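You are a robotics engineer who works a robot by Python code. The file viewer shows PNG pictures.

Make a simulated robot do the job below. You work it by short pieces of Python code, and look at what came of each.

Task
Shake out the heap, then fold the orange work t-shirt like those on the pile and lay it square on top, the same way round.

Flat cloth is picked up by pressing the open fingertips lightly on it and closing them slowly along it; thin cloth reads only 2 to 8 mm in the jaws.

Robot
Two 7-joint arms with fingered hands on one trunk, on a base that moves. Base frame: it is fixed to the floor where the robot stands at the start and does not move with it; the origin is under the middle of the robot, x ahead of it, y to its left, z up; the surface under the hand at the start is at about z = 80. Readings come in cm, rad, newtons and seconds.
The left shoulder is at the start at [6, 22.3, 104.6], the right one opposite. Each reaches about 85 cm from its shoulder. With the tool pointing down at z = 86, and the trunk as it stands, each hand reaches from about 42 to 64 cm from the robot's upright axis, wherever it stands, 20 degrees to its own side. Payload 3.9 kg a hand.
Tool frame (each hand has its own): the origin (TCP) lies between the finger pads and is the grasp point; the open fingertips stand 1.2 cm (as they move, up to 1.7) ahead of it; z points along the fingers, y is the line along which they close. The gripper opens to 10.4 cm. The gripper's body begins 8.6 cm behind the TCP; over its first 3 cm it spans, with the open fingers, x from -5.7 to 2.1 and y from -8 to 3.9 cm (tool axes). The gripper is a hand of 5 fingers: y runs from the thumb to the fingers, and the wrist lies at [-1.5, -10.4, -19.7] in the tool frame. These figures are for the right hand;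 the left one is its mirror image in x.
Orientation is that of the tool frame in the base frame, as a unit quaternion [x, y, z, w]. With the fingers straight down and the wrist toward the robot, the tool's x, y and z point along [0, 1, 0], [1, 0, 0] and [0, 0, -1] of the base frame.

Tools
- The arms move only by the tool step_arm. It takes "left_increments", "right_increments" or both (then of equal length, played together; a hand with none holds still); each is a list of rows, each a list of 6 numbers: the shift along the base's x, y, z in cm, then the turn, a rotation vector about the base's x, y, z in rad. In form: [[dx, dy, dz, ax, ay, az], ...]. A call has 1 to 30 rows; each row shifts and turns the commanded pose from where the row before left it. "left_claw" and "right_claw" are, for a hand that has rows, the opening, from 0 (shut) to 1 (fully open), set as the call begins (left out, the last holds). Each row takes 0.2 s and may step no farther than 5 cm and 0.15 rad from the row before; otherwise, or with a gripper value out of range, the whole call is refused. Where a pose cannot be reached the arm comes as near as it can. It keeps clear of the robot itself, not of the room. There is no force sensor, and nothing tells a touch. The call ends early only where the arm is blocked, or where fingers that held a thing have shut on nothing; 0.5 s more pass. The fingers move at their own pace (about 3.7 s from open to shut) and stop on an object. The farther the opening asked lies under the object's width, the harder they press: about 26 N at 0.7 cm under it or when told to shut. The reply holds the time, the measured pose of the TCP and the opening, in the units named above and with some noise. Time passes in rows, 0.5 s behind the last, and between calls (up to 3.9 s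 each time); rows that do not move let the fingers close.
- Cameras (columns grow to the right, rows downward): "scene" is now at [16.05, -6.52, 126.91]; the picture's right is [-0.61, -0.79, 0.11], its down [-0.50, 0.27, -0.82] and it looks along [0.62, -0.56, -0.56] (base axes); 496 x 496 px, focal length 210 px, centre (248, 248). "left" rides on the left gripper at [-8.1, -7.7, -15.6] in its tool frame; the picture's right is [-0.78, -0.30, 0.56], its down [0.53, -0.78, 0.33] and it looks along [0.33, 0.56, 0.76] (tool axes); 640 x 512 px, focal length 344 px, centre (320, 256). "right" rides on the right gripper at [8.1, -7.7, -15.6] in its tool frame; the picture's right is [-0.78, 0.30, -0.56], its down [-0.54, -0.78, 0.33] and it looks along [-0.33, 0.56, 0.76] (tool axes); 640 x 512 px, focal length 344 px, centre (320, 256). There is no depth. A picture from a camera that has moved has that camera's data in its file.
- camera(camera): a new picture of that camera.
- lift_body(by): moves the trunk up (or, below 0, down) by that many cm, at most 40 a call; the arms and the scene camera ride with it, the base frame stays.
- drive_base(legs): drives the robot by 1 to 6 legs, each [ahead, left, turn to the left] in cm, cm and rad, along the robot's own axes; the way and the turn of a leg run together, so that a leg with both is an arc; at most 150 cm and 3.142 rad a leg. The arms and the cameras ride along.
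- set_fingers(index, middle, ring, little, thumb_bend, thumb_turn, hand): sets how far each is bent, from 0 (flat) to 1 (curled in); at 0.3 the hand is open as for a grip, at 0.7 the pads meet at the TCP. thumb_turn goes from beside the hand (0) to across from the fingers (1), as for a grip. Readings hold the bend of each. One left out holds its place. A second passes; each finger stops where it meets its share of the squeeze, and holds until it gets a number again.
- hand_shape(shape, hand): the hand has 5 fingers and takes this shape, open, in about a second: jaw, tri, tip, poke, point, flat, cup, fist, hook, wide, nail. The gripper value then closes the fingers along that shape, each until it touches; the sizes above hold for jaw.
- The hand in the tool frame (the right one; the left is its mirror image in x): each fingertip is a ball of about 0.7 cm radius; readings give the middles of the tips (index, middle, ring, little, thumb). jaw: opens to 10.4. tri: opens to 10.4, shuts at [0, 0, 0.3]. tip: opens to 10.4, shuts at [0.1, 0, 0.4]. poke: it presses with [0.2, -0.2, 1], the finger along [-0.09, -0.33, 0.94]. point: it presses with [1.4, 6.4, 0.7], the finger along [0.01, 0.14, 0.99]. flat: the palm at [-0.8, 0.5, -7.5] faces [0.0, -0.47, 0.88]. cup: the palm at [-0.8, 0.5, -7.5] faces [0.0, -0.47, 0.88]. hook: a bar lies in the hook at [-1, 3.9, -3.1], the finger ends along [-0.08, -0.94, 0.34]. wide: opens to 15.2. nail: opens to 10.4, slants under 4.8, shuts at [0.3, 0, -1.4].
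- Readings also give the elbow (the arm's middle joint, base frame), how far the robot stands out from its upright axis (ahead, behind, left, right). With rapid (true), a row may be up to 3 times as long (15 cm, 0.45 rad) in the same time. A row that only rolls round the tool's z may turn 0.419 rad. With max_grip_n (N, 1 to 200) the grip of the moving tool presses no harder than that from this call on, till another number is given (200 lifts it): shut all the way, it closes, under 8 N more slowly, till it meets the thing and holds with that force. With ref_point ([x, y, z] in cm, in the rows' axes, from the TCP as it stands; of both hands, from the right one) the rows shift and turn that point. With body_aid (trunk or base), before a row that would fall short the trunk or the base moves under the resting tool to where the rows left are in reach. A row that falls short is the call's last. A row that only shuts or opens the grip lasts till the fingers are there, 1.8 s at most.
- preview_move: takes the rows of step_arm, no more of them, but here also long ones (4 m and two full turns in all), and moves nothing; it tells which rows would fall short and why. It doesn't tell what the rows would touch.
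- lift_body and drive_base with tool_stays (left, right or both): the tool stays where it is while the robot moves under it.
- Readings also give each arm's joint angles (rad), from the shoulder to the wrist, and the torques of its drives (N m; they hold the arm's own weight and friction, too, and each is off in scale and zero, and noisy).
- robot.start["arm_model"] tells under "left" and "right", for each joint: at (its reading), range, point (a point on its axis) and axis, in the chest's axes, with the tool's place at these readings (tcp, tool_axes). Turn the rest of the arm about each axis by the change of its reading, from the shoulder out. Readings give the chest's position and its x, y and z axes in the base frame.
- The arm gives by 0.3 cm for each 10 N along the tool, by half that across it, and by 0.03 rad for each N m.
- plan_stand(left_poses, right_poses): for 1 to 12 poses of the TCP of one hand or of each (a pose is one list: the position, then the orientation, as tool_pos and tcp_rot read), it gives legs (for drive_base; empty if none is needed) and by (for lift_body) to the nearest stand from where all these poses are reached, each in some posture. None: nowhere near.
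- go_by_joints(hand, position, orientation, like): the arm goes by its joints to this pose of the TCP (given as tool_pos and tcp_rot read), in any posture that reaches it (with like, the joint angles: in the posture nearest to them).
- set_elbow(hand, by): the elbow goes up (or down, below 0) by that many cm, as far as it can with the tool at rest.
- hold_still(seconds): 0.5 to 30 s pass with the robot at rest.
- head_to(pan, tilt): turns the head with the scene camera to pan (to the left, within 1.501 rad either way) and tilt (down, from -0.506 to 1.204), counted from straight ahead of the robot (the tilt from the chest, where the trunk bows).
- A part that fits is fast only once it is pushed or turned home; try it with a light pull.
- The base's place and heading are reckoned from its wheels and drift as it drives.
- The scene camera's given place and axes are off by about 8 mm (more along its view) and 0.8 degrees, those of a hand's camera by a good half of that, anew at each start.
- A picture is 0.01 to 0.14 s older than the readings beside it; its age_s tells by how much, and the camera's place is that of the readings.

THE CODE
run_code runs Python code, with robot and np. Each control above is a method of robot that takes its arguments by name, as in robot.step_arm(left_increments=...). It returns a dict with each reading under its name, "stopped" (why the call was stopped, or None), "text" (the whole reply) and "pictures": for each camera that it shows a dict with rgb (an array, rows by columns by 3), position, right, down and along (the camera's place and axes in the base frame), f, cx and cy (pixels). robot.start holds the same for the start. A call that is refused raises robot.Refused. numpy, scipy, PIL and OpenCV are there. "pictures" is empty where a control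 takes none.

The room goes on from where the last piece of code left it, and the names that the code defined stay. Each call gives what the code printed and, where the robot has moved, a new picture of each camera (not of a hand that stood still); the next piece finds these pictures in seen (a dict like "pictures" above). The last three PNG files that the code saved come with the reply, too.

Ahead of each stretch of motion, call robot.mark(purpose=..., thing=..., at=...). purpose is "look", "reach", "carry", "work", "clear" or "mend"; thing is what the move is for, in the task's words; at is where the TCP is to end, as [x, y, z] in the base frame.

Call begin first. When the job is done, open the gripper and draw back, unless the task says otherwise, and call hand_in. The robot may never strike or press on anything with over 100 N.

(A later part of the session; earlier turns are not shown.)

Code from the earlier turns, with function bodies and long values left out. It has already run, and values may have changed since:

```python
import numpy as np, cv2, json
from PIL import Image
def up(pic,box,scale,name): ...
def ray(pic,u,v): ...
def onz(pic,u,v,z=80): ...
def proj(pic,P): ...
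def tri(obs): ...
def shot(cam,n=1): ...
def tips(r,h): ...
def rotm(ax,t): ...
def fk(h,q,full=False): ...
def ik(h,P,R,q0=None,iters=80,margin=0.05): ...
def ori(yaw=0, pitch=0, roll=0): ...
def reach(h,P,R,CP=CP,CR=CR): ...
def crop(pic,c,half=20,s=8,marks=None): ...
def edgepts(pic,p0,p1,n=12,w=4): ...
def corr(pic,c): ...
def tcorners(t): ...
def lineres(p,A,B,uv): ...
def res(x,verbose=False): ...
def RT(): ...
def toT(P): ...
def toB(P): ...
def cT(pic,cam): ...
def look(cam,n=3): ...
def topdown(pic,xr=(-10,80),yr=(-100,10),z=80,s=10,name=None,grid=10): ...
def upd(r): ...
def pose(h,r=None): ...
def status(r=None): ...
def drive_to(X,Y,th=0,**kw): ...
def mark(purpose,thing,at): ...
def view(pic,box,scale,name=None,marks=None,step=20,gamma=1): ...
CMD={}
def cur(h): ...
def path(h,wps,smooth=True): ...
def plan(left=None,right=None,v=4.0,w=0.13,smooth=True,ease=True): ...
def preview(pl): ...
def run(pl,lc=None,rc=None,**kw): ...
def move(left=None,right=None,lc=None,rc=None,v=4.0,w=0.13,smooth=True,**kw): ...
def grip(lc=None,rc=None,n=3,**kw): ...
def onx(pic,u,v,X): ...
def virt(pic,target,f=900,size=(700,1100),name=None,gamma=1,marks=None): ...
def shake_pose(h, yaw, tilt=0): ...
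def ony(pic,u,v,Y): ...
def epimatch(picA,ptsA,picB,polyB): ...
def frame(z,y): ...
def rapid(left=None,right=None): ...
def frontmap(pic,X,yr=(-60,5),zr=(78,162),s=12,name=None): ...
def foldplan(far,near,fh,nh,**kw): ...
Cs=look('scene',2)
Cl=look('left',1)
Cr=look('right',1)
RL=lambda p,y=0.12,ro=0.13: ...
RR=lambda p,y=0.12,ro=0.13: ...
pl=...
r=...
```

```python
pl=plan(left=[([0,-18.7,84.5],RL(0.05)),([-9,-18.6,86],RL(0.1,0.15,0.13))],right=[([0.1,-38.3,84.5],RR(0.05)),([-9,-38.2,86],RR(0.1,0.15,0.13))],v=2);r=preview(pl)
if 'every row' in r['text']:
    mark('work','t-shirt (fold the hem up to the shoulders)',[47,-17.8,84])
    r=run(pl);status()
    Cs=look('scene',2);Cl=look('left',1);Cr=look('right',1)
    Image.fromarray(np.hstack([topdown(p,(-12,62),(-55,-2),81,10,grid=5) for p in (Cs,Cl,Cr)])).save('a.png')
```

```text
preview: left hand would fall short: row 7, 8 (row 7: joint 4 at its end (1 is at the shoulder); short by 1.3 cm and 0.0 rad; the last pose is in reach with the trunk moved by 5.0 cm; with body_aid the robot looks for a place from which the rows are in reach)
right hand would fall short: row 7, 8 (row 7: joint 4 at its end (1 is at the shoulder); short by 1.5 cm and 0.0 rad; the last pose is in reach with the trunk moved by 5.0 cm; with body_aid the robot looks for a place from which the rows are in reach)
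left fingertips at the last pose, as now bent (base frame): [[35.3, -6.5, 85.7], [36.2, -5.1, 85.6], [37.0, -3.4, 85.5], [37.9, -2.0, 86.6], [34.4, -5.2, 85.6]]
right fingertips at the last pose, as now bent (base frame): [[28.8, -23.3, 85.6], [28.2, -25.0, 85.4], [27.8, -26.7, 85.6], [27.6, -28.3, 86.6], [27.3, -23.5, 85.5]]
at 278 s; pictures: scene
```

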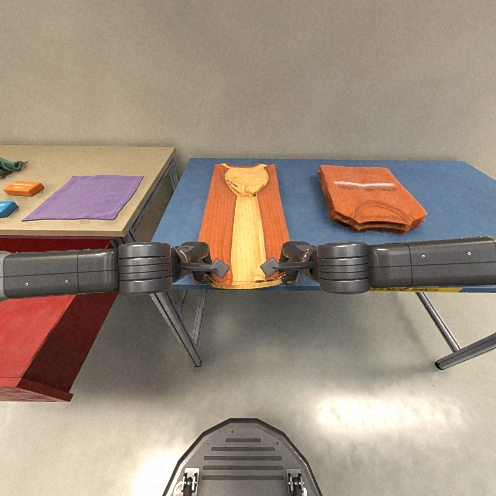

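```python
pl=plan(left=[([0,-18.7,84.5],RL(0.03)),([-8.5,-18.6,85.5],RL(-0.08))],right=[([0.1,-38.3,84.5],RR(0.03)),([-8.5,-38.2,85.5],RR(-0.08))],v=2);r=preview(pl)
if 'every row' in r['text']:
    mark('work','t-shirt (fold the hem up to the shoulders)',[47,-17.8,84])
    r=run(pl);status()
    Cs=look('scene',2);Cl=look('left',1);Cr=look('right',1)
    Image.fromarray(np.hstack([topdown(p,(-12,62),(-55,-2),81,10,grid=5) for p in (Cs,Cl,Cr)])).save('a.png')
```

```text
preview: every row is in reach
left fingertips at the last pose, as now bent (base frame): [[35.7, -6.6, 85.2], [36.6, -5.3, 85.1], [37.3, -3.5, 85.0], [38.3, -2.2, 86.1], [34.8, -5.4, 85.3]]
right fingertips at the last pose, as now bent (base frame): [[29.3, -23.5, 85.1], [28.6, -25.2, 84.9], [28.2, -26.9, 85.1], [28.0, -28.5, 86.1], [27.8, -23.6, 85.3]]
left [ -8.47 -18.6   85.5 ] yaw,pitch,roll [-0.12 -0.08 -0.13] open 0.0 q [1.735, 0.819, -1.511, 2.459, 1.044, -1.473, 1.588] elbow [-17.  17. 104.]
right [ -8.46 -38.13  85.51] yaw,pitch,roll [ 0.12 -0.08  0.13] open 0.0 q [2.046, 0.819, -1.836, 2.459, 1.087, -1.267, 1.677] elbow [-18. -73. 111.]
t 280.9 base [-46.5 -27.9] -0.001 trunk [-17.0, 22.1] out [43.0, 42.0, 51.0, 52.0] stopped None
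at 281 s; pictures: scene, right, left, a.png
```

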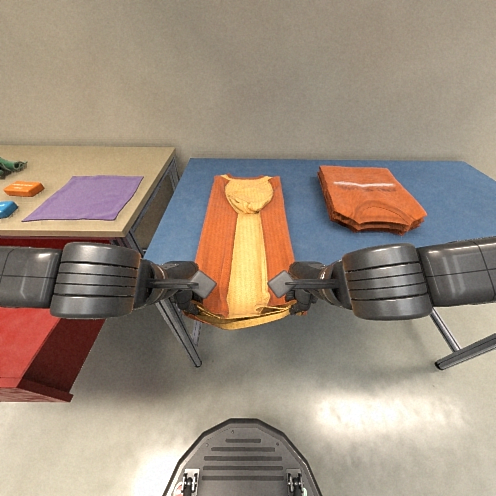

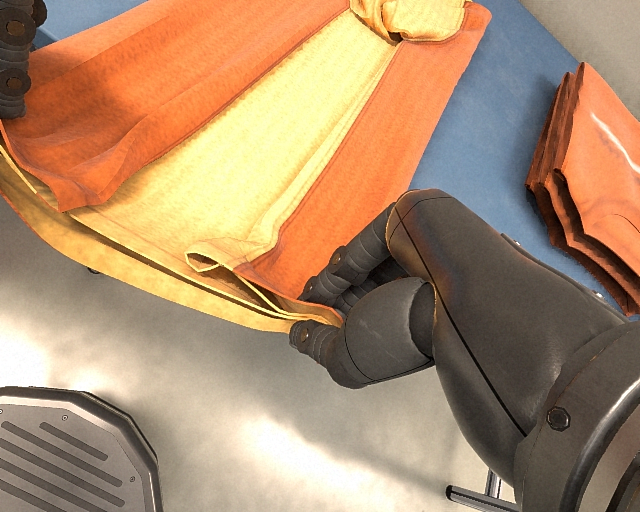

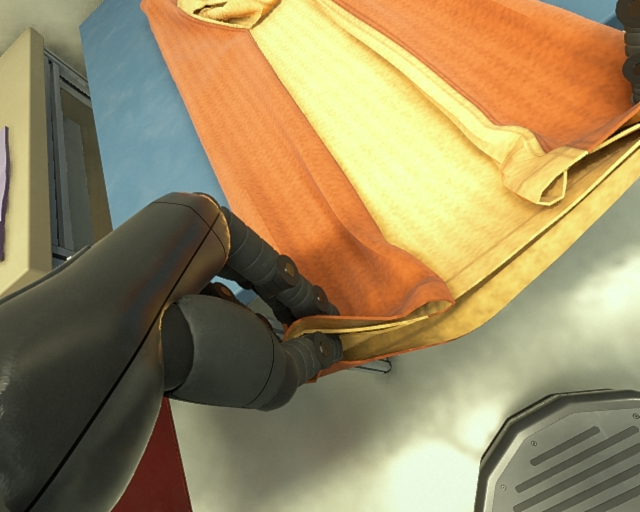

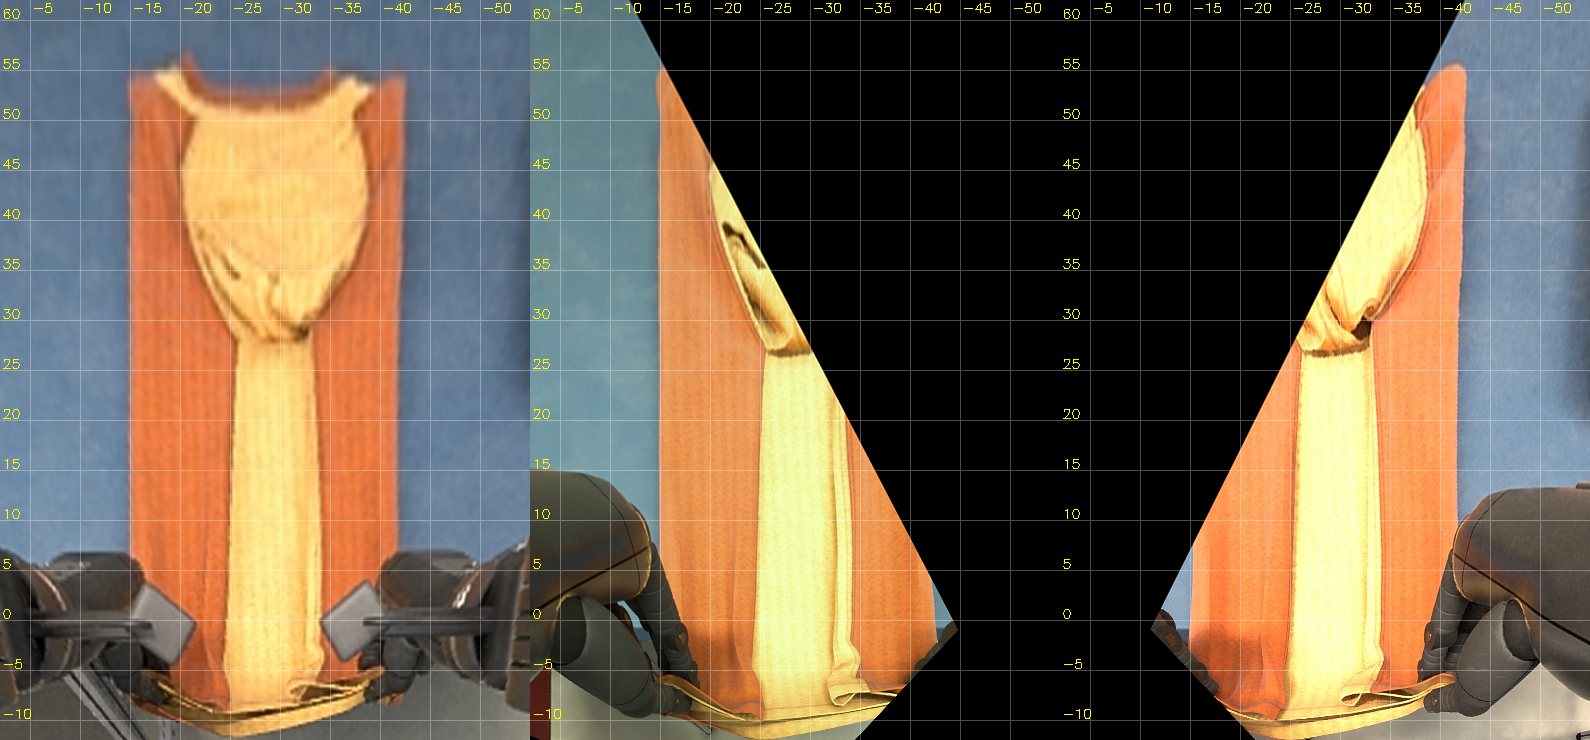

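```python
def both(wps,yl,yr,**kw):
    return plan(left=[([x,yl,z],RL(p)) for x,z,p in wps],right=[([x,yr,z],RR(p)) for x,z,p in wps],**kw)
pl=both([(0,92,0),(10,101,0.05),(19.5,108.8,0.15),(26,104.5,0.15)],-18.7,-38.3,v=3,w=0.1);r=preview(pl)
if 'every row' in r['text']:
    r=run(pl);status()
    r=drive_to(-22,-28.3,tool_stays='both');CMD.clear();status()
```

```text
preview: every row is in reach
left fingertips at the last pose, as now bent (base frame): [[68.0, -19.5, 104.2], [68.6, -18.1, 104.0], [69.5, -16.2, 104.0], [70.3, -14.8, 105.1], [67.1, -18.3, 104.0]]
right fingertips at the last pose, as now bent (base frame): [[61.4, -36.3, 104.1], [60.8, -37.9, 103.9], [60.3, -39.6, 104.1], [60.0, -41.2, 105.1], [59.9, -36.4, 104.0]]
left [ 26.06 -18.66 104.5 ] yaw,pitch,roll [-0.12  0.15 -0.13] open 0.0 q [1.97, 0.351, -1.363, 1.019, 1.271, -1.182, 0.62] elbow [-10.   4. 112.]
right [ 26.12 -38.21 104.42] yaw,pitch,roll [0.12 0.15 0.13] open 0.0 q [2.096, 0.372, -1.635, 1.021, 1.485, -1.051, 0.632] elbow [-11. -60. 115.]
t 285.4 base [-46.5 -27.9] -0.001 trunk [-17.0, 22.1] out [77.0, 42.0, 39.0, 39.0] stopped None
left [ 26.01 -18.65 104.51] yaw,pitch,roll [-0.12  0.15 -0.13] open 0.0 q [2.051, 0.766, -1.293, 2.103, 1.293, -1.501, 1.265] elbow [  8.  15. 113.]
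right [ 26.09 -38.26 104.46] yaw,pitch,roll [0.12 0.15 0.13] open 0.0 q [2.328, 0.784, -1.621, 2.094, 1.398, -1.293, 1.306] elbow [  5. -73. 118.]
t 291.1 base [-22.5 -28.3] 0.0 trunk [-17.1, 22.1] out [52.0, 42.0, 51.0, 50.0] stopped None
at 291 s; pictures: scene, right, left
```

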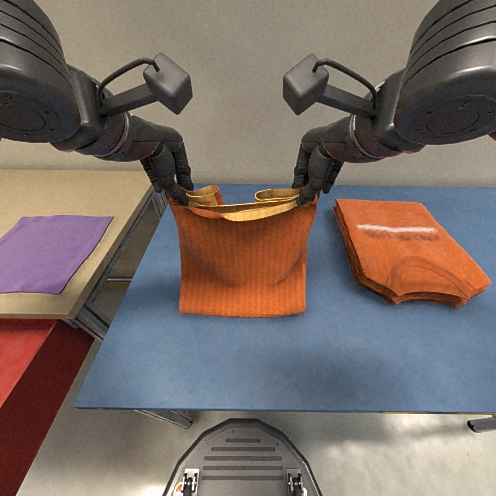

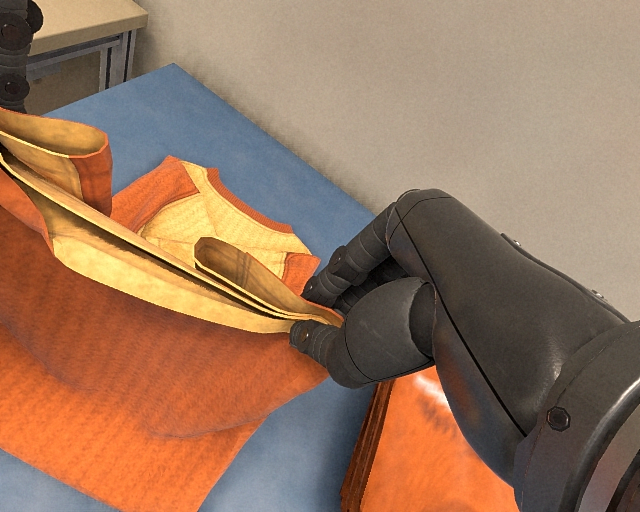

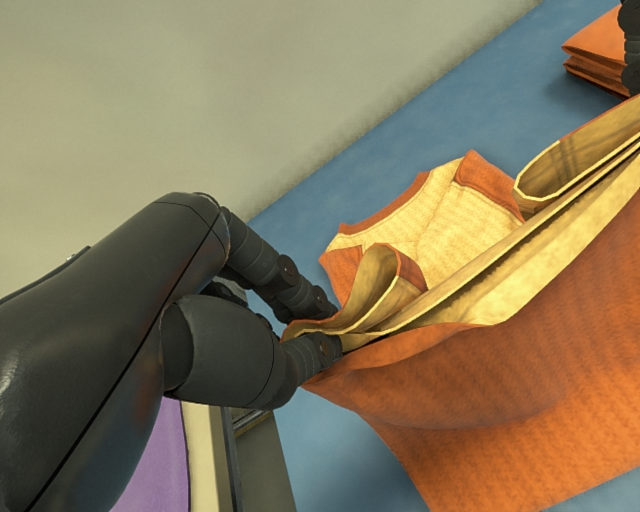

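```python
Cs=look('scene',2);Cl=look('left',1);Cr=look('right',1)
Image.fromarray(np.hstack([topdown(p,(-5,78),(-55,3),80.8,10,grid=5) for p in (Cs,Cl,Cr)])).save('a.png')
print('L sh',tri([(Cl,319,261),(Cr,169,155)]),'R sh',tri([(Cl,472,149),(Cr,320,259)]))
print('neck L',tri([(Cl,343,222),(Cr,218,167)]),'neck R',tri([(Cl,421,171),(Cr,291,225)]))
print('table corner',onz(Cs,75,405.5,80),'fold',onz(Cs,180,313,81),onz(Cs,305,314,81))
```

```text
L sh (array([ 52.75, -14.86,  80.51]), array([0.15, 0.15])) R sh (array([ 52.39, -42.14,  81.56]), array([0.03, 0.03]))
neck L (array([ 55.13, -21.36,  82.1 ]), array([0.14, 0.14])) neck R (array([ 55.91, -35.49,  80.47]), array([0.02, 0.02]))
table corner [ 0.27325613 -0.63531573 80.        ] fold [ 16.50026202 -14.80245337  81.        ] [ 16.47419936 -42.11450174  81.        ]
at 292 s; pictures: a.png
```

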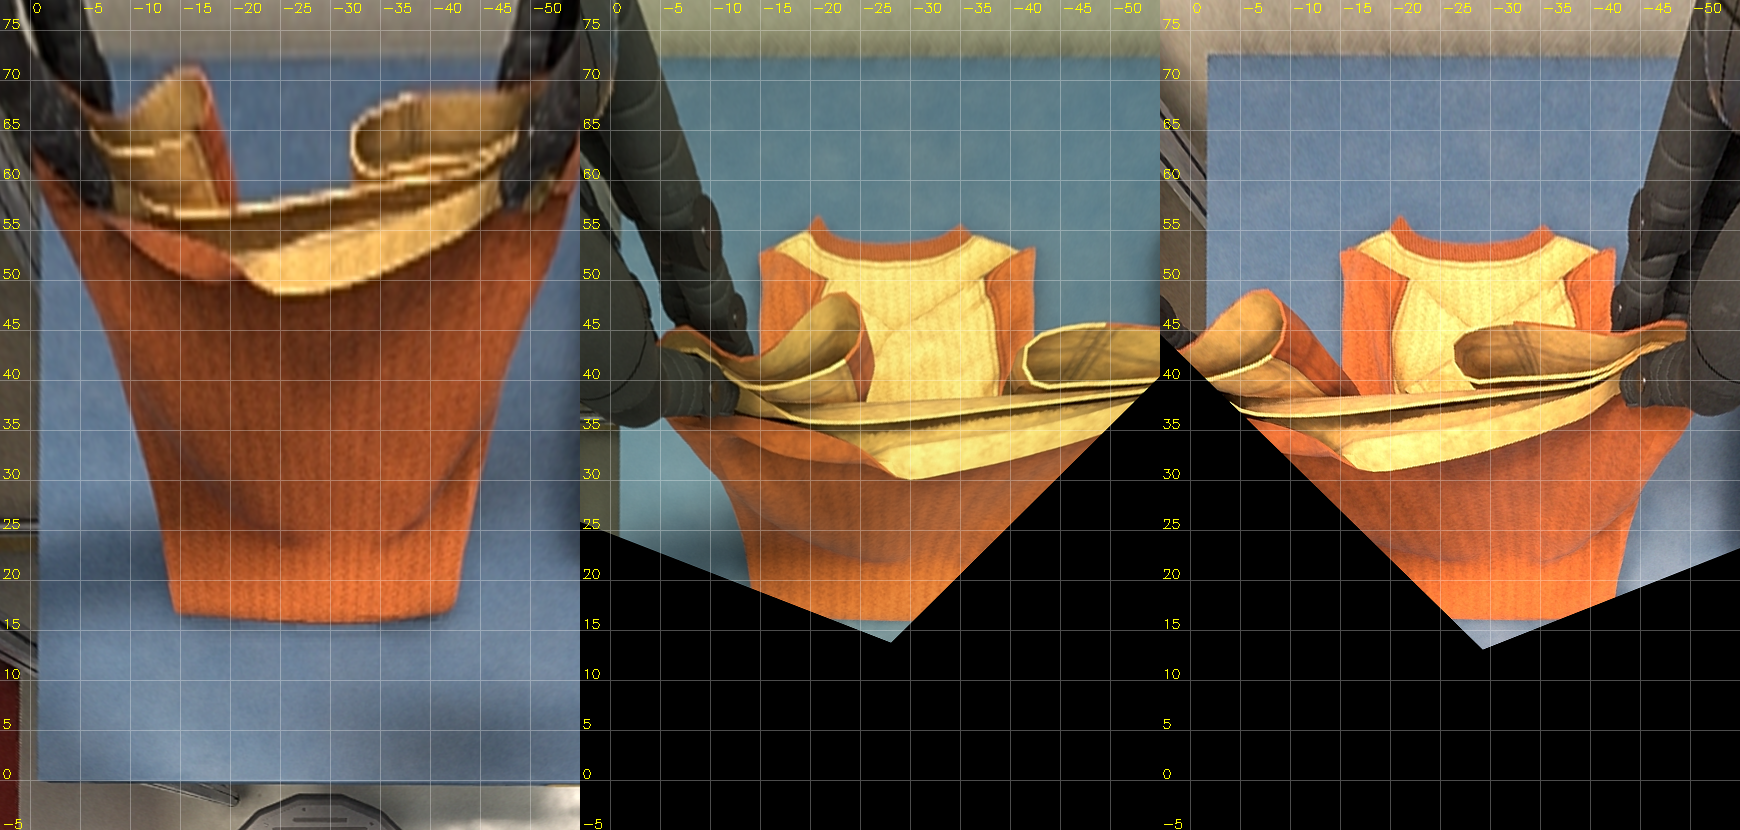

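```python
pl=both([(38,96,0.05),(46.5,88,-0.1),(49.5,84.3,-0.15)],-18.7,-38.3,v=[3,2.6,1.8],w=0.1);r=preview(pl)
if 'every row' in r['text']:
    r=run(pl);status()
    Cs=look('scene',2);Cl=look('left',1);Cr=look('right',1)
    Image.fromarray(np.hstack([topdown(p,(12,62),(-48,-8),81.5,14,grid=5) for p in (Cs,Cl,Cr)])).save('a.png')
```

```text
preview: every row is in reach
left fingertips at the last pose, as now bent (base frame): [[89.8, -28.0, 83.9], [90.3, -26.6, 83.7], [91.2, -24.8, 83.8], [92.3, -23.5, 84.8], [88.9, -26.9, 84.1]]
right fingertips at the last pose, as now bent (base frame): [[83.1, -44.9, 83.9], [82.4, -46.5, 83.7], [82.0, -48.2, 83.9], [81.9, -49.9, 84.9], [81.7, -45.0, 84.3]]
left [ 49.5  -18.72  84.27] yaw,pitch,roll [-0.12 -0.15 -0.13] open 0.0 q [1.695, 0.278, -1.417, 0.862, 1.314, -1.15, 0.525] elbow [ 16.   1. 103.]
right [ 49.44 -38.25  84.21] yaw,pitch,roll [ 0.12 -0.15  0.13] open 0.0 q [1.808, 0.283, -1.703, 0.873, 1.548, -1.03, 0.559] elbow [ 16. -58. 106.]
t 295.1 base [-22.6 -28.3] 0.0 trunk [-17.1, 22.1] out [77.0, 42.0, 36.0, 37.0] stopped None
at 295 s; pictures: scene, right, left, a.png
```

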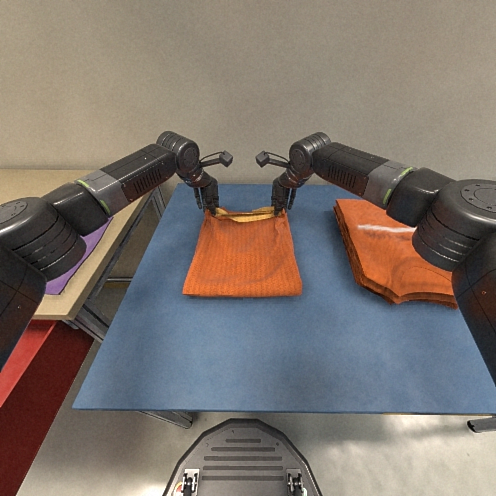

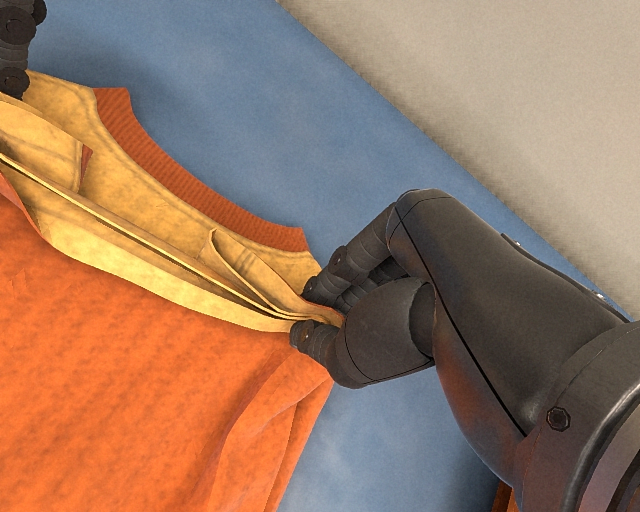

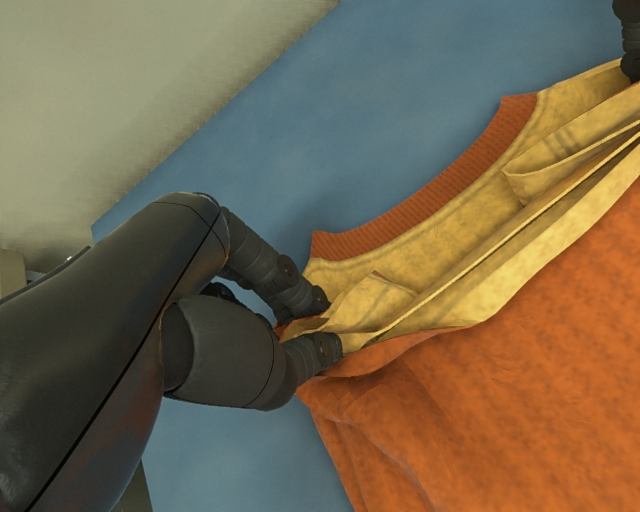

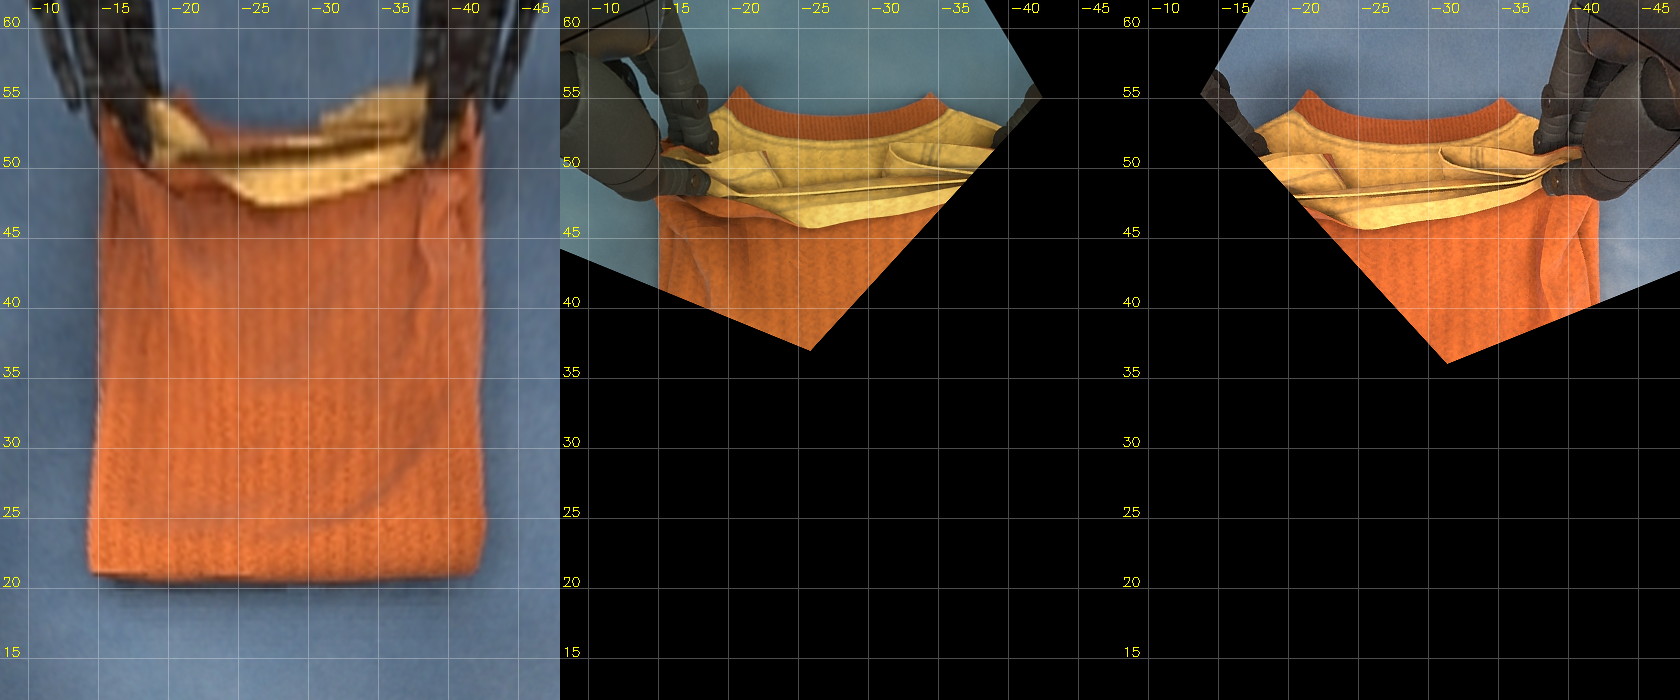

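```python
r=run(both([(49.7,83.3,-0.1)],-18.6,-38.4,v=1))
mark('clear','hem of the t-shirt',[52.3,-17.5,86])
r=grip(lc=0.45,rc=0.45,n=1)
pl=plan(left=[([49.8,-18.8,83.0],RL(0.03)),([54.3,-18.8,83.0],RL(0.06)),([52.6,-17.6,86.5],RL(0.03))],right=[([49.8,-38.2,83.0],RR(0.03)),([54.3,-38.2,83.0],RR(0.06)),([52.6,-39.4,86.5],RR(0.03))],v=[1.5,1.6,2],w=0.1,smooth=False);r=preview(pl)
if 'every row' in r['text']:
    r=run(pl);status()
    Cs=look('scene',2);Cl=look('left',1);Cr=look('right',1)
    Image.fromarray(np.hstack([topdown(p,(35,62),(-48,-8),81,15,grid=5) for p in (Cs,Cl,Cr)])).save('a.png')
```

```text
preview: every row is in reach
left fingertips at the last pose, as now bent (base frame): [[95.7, -29.4, 86.2], [96.4, -27.9, 86.0], [97.3, -26.4, 86.2], [98.2, -25.1, 87.2], [90.4, -25.9, 86.0]]
right fingertips at the last pose, as now bent (base frame): [[88.3, -47.8, 86.2], [87.9, -49.4, 86.0], [87.5, -51.1, 86.2], [87.3, -52.7, 87.3], [82.2, -46.8, 86.1]]
left [ 52.68 -17.61  86.38] yaw,pitch,roll [-0.12  0.03 -0.13] open 4.7 q [1.702, 0.332, -1.421, 0.918, 1.234, -0.995, 0.555] elbow [ 15.   3. 104.]
right [ 52.67 -39.39  86.44] yaw,pitch,roll [0.12 0.03 0.13] open 4.65 q [1.826, 0.335, -1.707, 0.922, 1.454, -0.876, 0.597] elbow [ 15. -60. 107.]
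t 299.5 base [-22.6 -28.3] 0.0 trunk [-17.1, 22.1] out [81.0, 42.0, 38.0, 38.0] stopped None
at 300 s; pictures: scene, right, left, a.png
```

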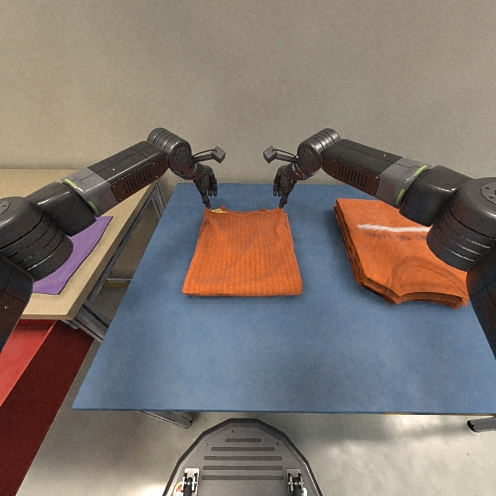

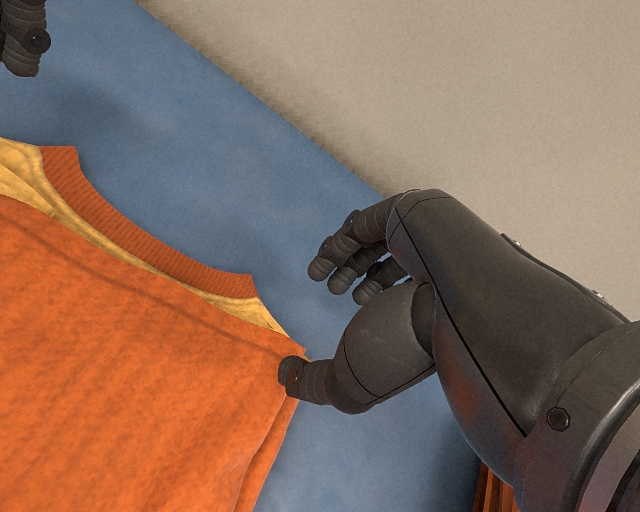

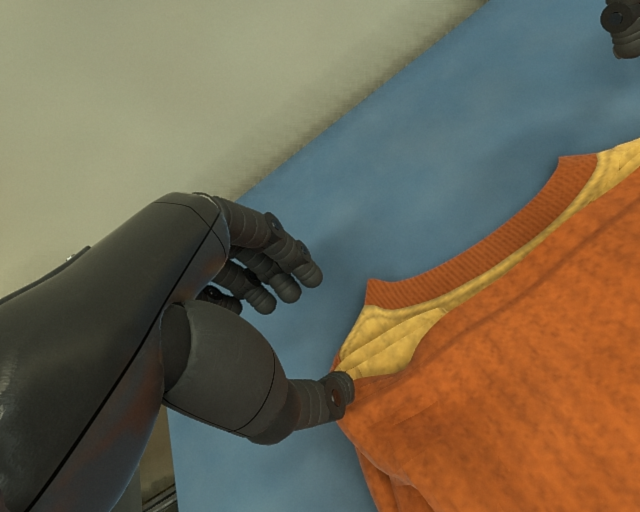

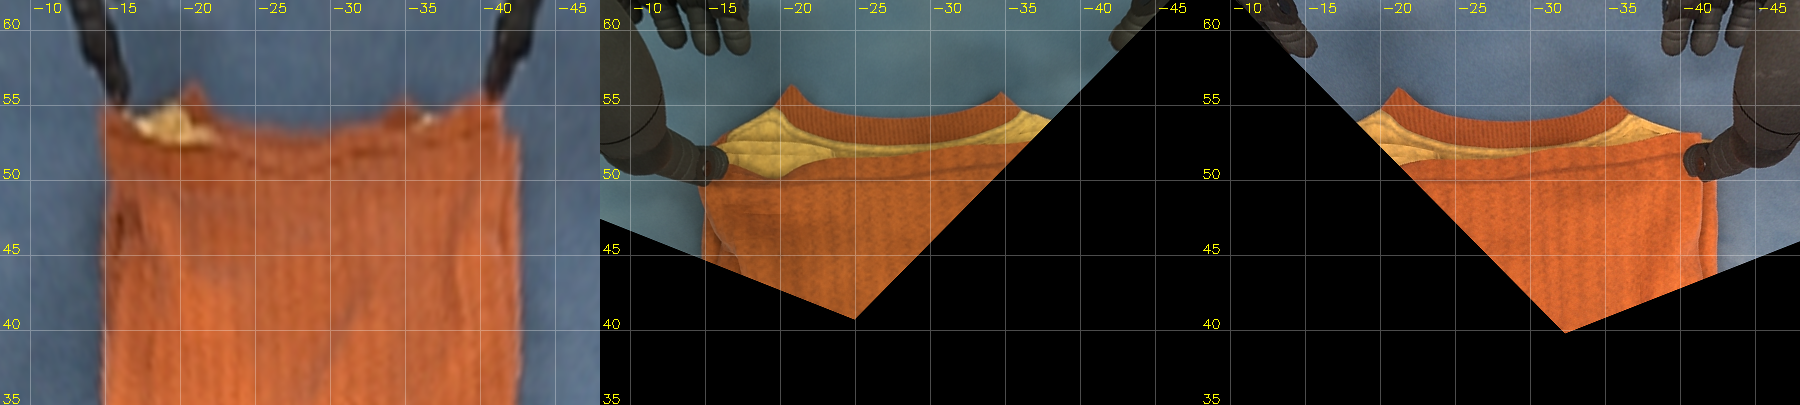

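```python
mark('reach','folded t-shirt (both shoulder corners)',[51.9,-17.7,81.3])
pl=plan(left=[([51.9,-17.7,81.2],RL(-0.06,0.15,0.07))],right=[([51.9,-39.3,81.2],RR(-0.06,0.15,0.07))],v=1.6);r=preview(pl)
if 'every row' in r['text']:
    r=run(pl,lc=0.47,rc=0.47);status()
    G0={k:look(k,1) for k in ('left','right')}
    Image.fromarray(np.hstack([view(G0['left'],(220,200,440,440),3.5),view(G0['right'],(200,200,420,440),3.5)])).save('a.png')
```

```text
preview: every row is in reach
left fingertips at the last pose, as now bent (base frame): [[94.9, -29.3, 80.6], [95.7, -27.8, 80.5], [96.6, -26.4, 80.8], [97.6, -25.2, 81.9], [89.8, -25.6, 81.0]]
right fingertips at the last pose, as now bent (base frame): [[87.7, -47.4, 80.6], [87.3, -49.0, 80.5], [87.0, -50.7, 80.8], [86.9, -52.2, 82.0], [81.5, -46.6, 81.1]]
left [ 51.92 -17.71  81.58] yaw,pitch,roll [-0.15 -0.06 -0.07] open 4.82 q [1.662, 0.257, -1.471, 0.796, 1.272, -1.005, 0.461] elbow [ 16.   0. 102.]
right [ 51.93 -39.33  81.5 ] yaw,pitch,roll [ 0.15 -0.06  0.07] open 4.82 q [1.749, 0.255, -1.707, 0.792, 1.473, -0.918, 0.487] elbow [ 16. -57. 104.]
t 301.0 base [-22.5 -28.3] 0.0 trunk [-17.1, 22.1] out [81.0, 42.0, 36.0, 36.0] stopped None
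at 301 s; pictures: scene, right, left, a.png
```

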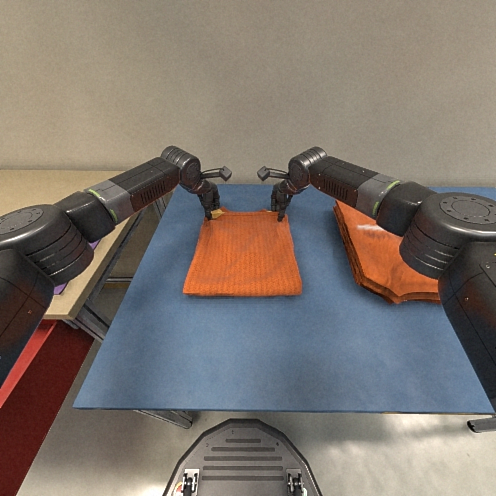

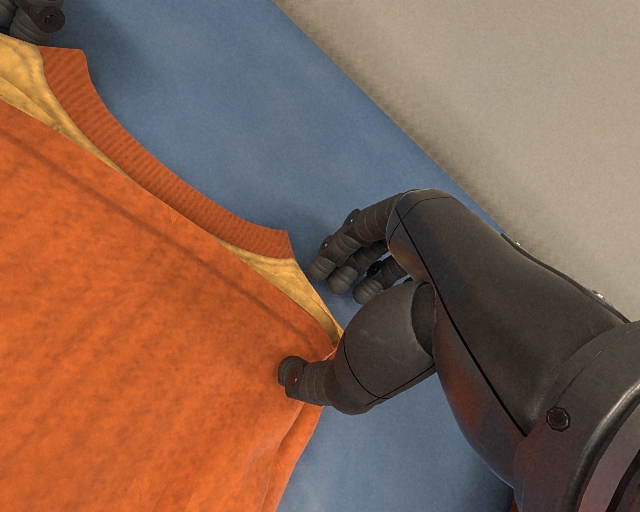

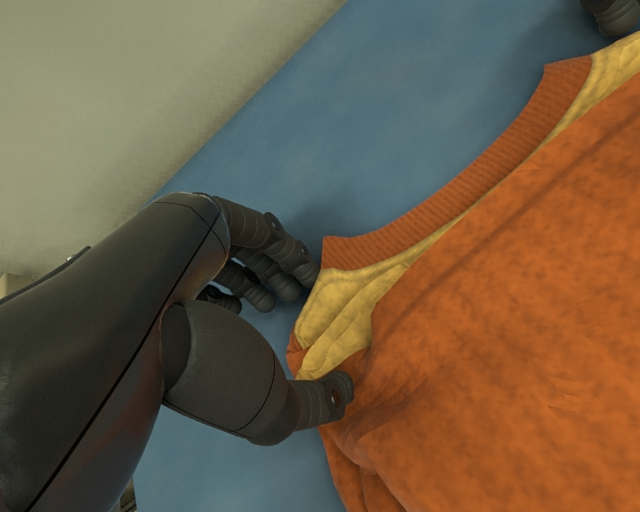

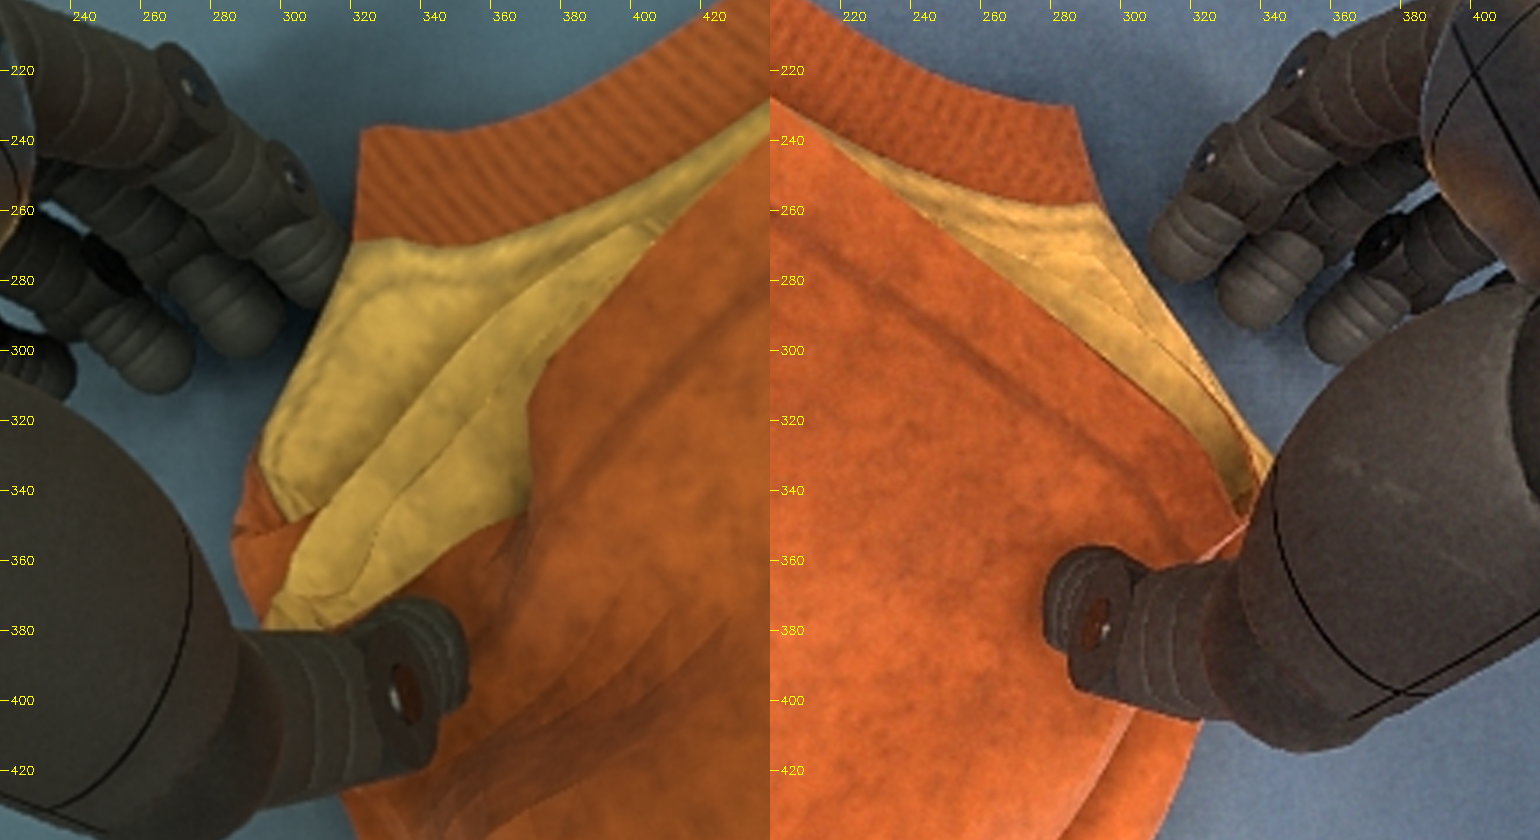

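```python
r=grip(lc=0,rc=0,n=1);print(r['left_opening'],r['right_opening'],r['left_fingertips'],r['right_fingertips'])
G0={k:look(k,1) for k in ('left','right')}
Image.fromarray(np.hstack([view(G0['left'],(220,200,440,440),3.5),view(G0['right'],(200,200,420,440),3.5)])).save('a.png')
mark('carry','folded t-shirt (onto the pile)',[24,-59.5,88])
r=move(left=[([48.5,-17.6,89],RL(0.0,0.15,0.07))],right=[([48.5,-39.4,89],RR(0.0,0.15,0.07))],v=2);status()
```

```text
0.0 0.0 [[-0.52, -0.21, 0.34], [0.99, -0.15, 0.4], [2.81, 0.02, 0.14], [4.26, 0.16, -1.2], [-0.25, -1.62, 0.13]] [[0.62, -0.11, 0.28], [-1.17, -0.16, 0.33], [-2.85, -0.06, 0.0], [-4.21, 0.07, -1.19], [0.15, -1.55, 0.16]]
left [ 48.59 -17.6   88.93] yaw,pitch,roll [-0.15 -0.   -0.06] open 0.0 q [1.772, 0.419, -1.473, 1.15, 1.222, -1.112, 0.661] elbow [ 15.   5. 106.]
right [ 48.55 -39.44  88.98] yaw,pitch,roll [ 0.15 -0.    0.07] open 0.0 q [1.918, 0.415, -1.747, 1.152, 1.41, -0.977, 0.709] elbow [ 14. -62. 110.]
t 305.9 base [-22.6 -28.3] 0.0 trunk [-17.1, 22.1] out [75.0, 42.0, 41.0, 41.0] stopped None
at 306 s; pictures: scene, right, left, a.png
```

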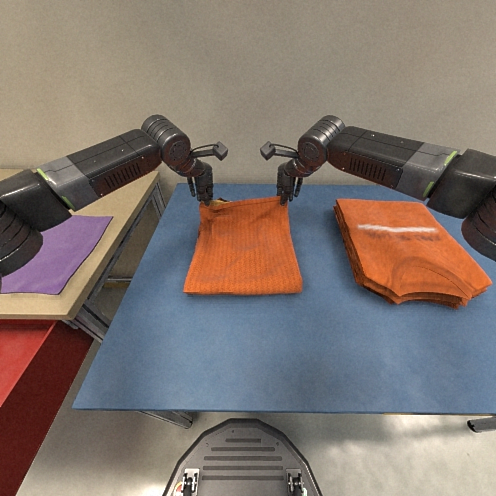

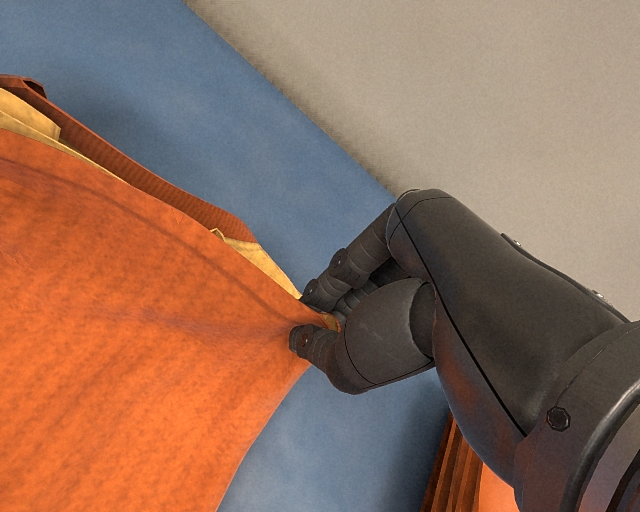

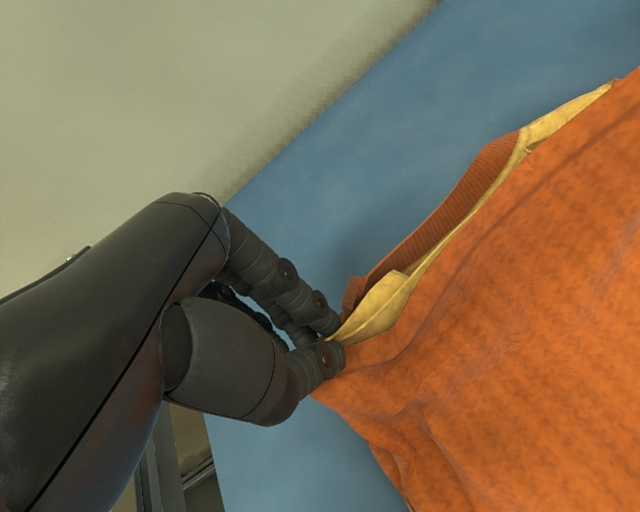

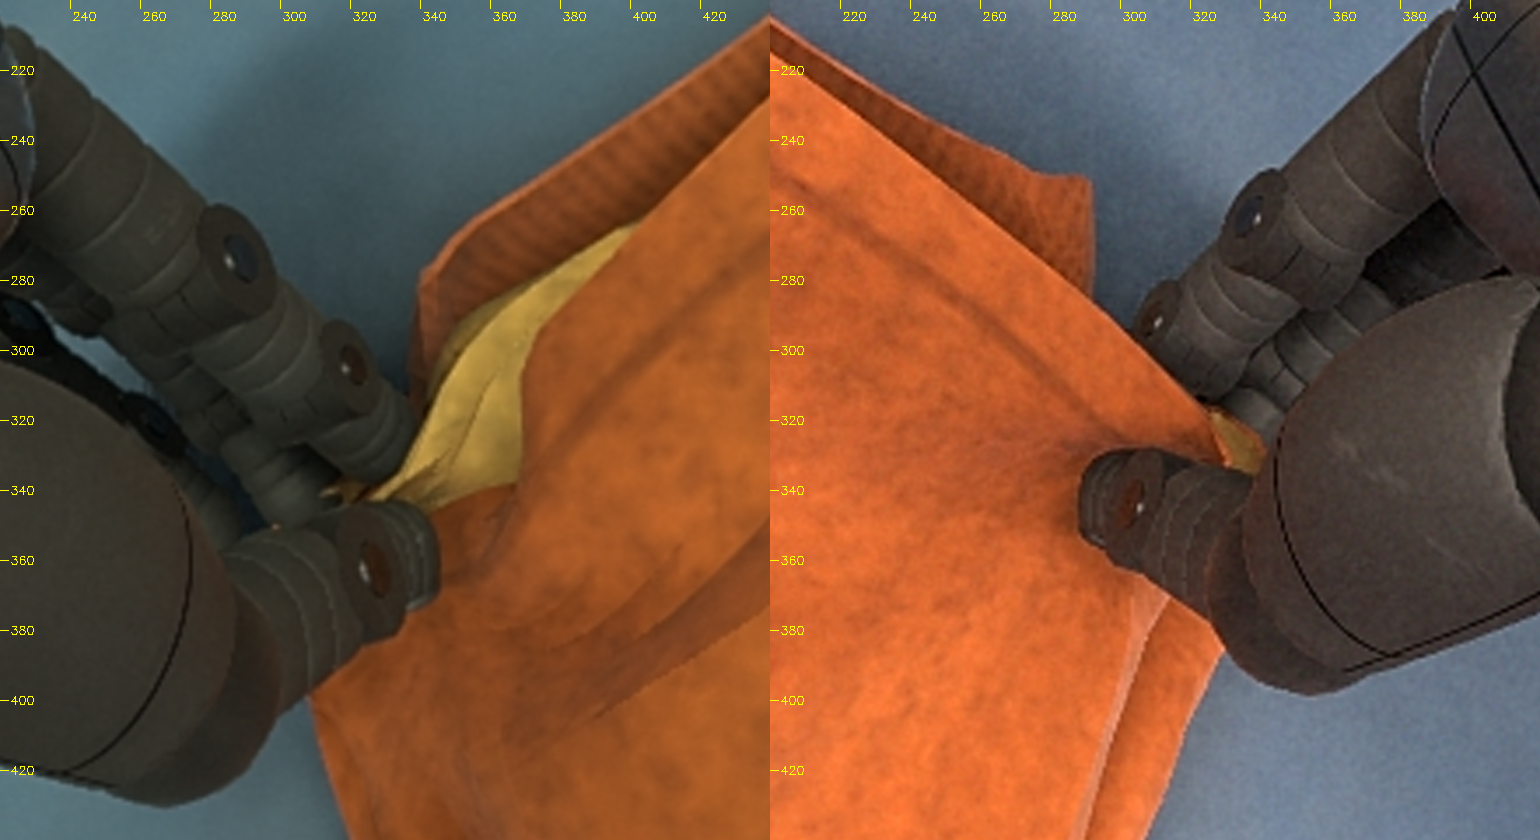

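```python
def both2(wps,yl,yr,**kw):
    return plan(left=[([x,yl,z],RL(p,0.15,0.07)) for x,z,p in wps],right=[([x,yr,z],RR(p,0.15,0.07)) for x,z,p in wps],**kw)
pl=both2([(38,102,0.1),(28,113,0.3),(31,122,0.45)],-17.5,-39.5,v=2.8,w=0.1);r=preview(pl)
if 'every row' in r['text']:
    r=run(pl);status()
    Cs=look('scene',2);frontmap(Cs,31,yr=(-50,-8),zr=(80,128),s=16,name='a.png')
```

```text
preview: every row is in reach
left fingertips at the last pose, as now bent (base frame): [[72.9, -19.9, 121.7], [73.7, -18.6, 121.5], [74.7, -17.0, 121.7], [75.2, -15.5, 122.8], [71.9, -18.9, 121.0]]
right fingertips at the last pose, as now bent (base frame): [[65.4, -39.3, 121.8], [64.8, -41.0, 121.5], [64.6, -42.6, 121.8], [63.8, -44.0, 122.8], [64.0, -39.5, 121.2]]
left [ 31.01 -17.51 121.9 ] yaw,pitch,roll [-0.15  0.45 -0.07] open 0.0 q [2.288, 0.67, -1.222, 1.775, 1.253, -1.48, 0.983] elbow [  7.  13. 119.]
right [ 31.06 -39.44 121.91] yaw,pitch,roll [0.15 0.44 0.07] open 0.0 q [2.525, 0.703, -1.541, 1.768, 1.401, -1.286, 1.03] elbow [  3. -70. 123.]
t 310.6 base [-22.6 -28.3] 0.0 trunk [-17.1, 22.1] out [56.0, 42.0, 48.0, 48.0] stopped None
at 311 s; pictures: scene, right, left, a.png
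```

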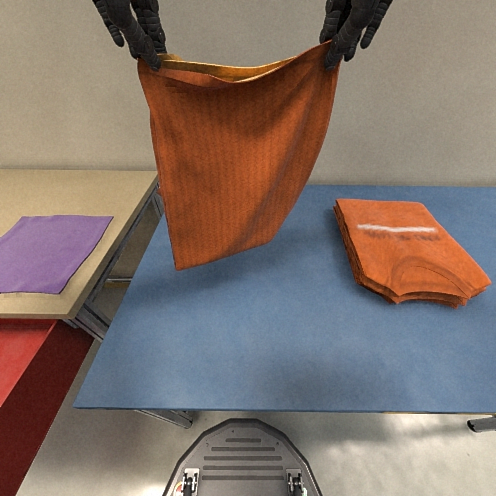

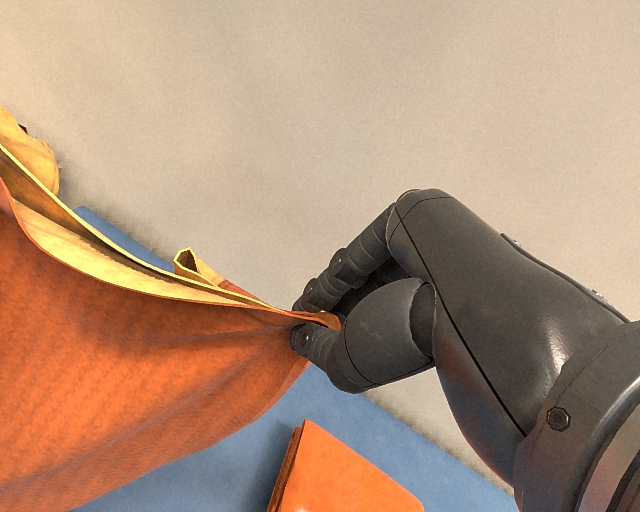

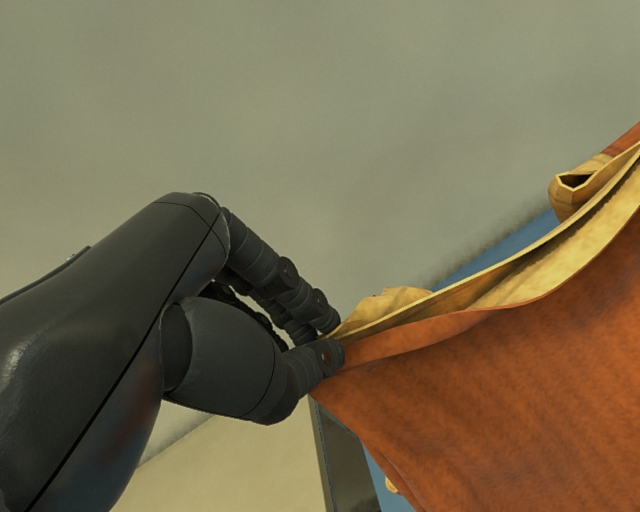

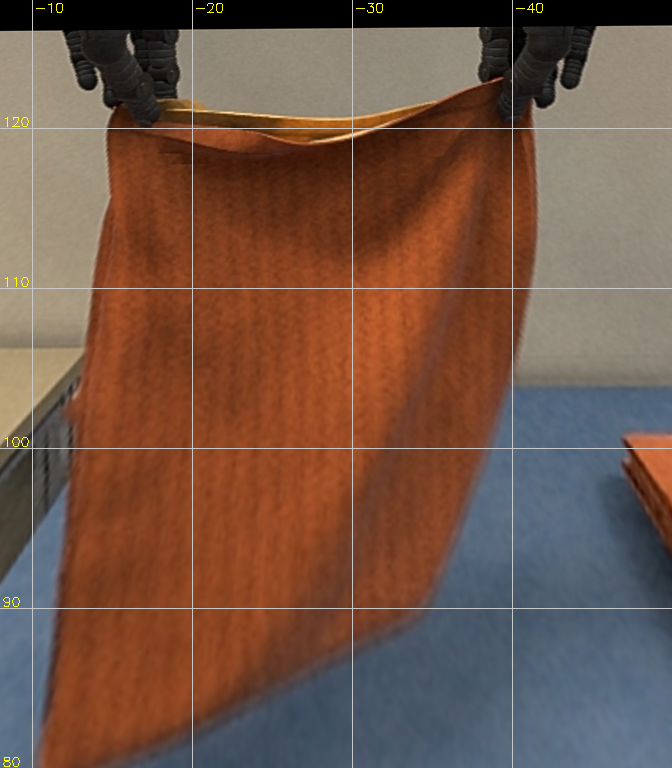

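```python
status()
ps=look('scene',3); pl_=look('left',2); pr_=look('right',2)
from PIL import Image
Image.fromarray(ps['rgb']).resize((992,992),Image.LANCZOS).save('s.png')
Image.fromarray(pl_['rgb']).save('l.png')
Image.fromarray(pr_['rgb']).save('r.png')
import inspect
```

```text
left [ 31.01 -17.51 121.9 ] yaw,pitch,roll [-0.15  0.45 -0.07] open 0.0 q [2.288, 0.67, -1.222, 1.775, 1.253, -1.48, 0.983] elbow [  7.  13. 119.]
right [ 31.06 -39.44 121.91] yaw,pitch,roll [0.15 0.44 0.07] open 0.0 q [2.525, 0.703, -1.541, 1.768, 1.401, -1.286, 1.03] elbow [  3. -70. 123.]
t 310.6 base [-22.6 -28.3] 0.0 trunk [-17.1, 22.1] out [56.0, 42.0, 48.0, 48.0] stopped None
at 315 s; pictures: s.png, l.png, r.png
```

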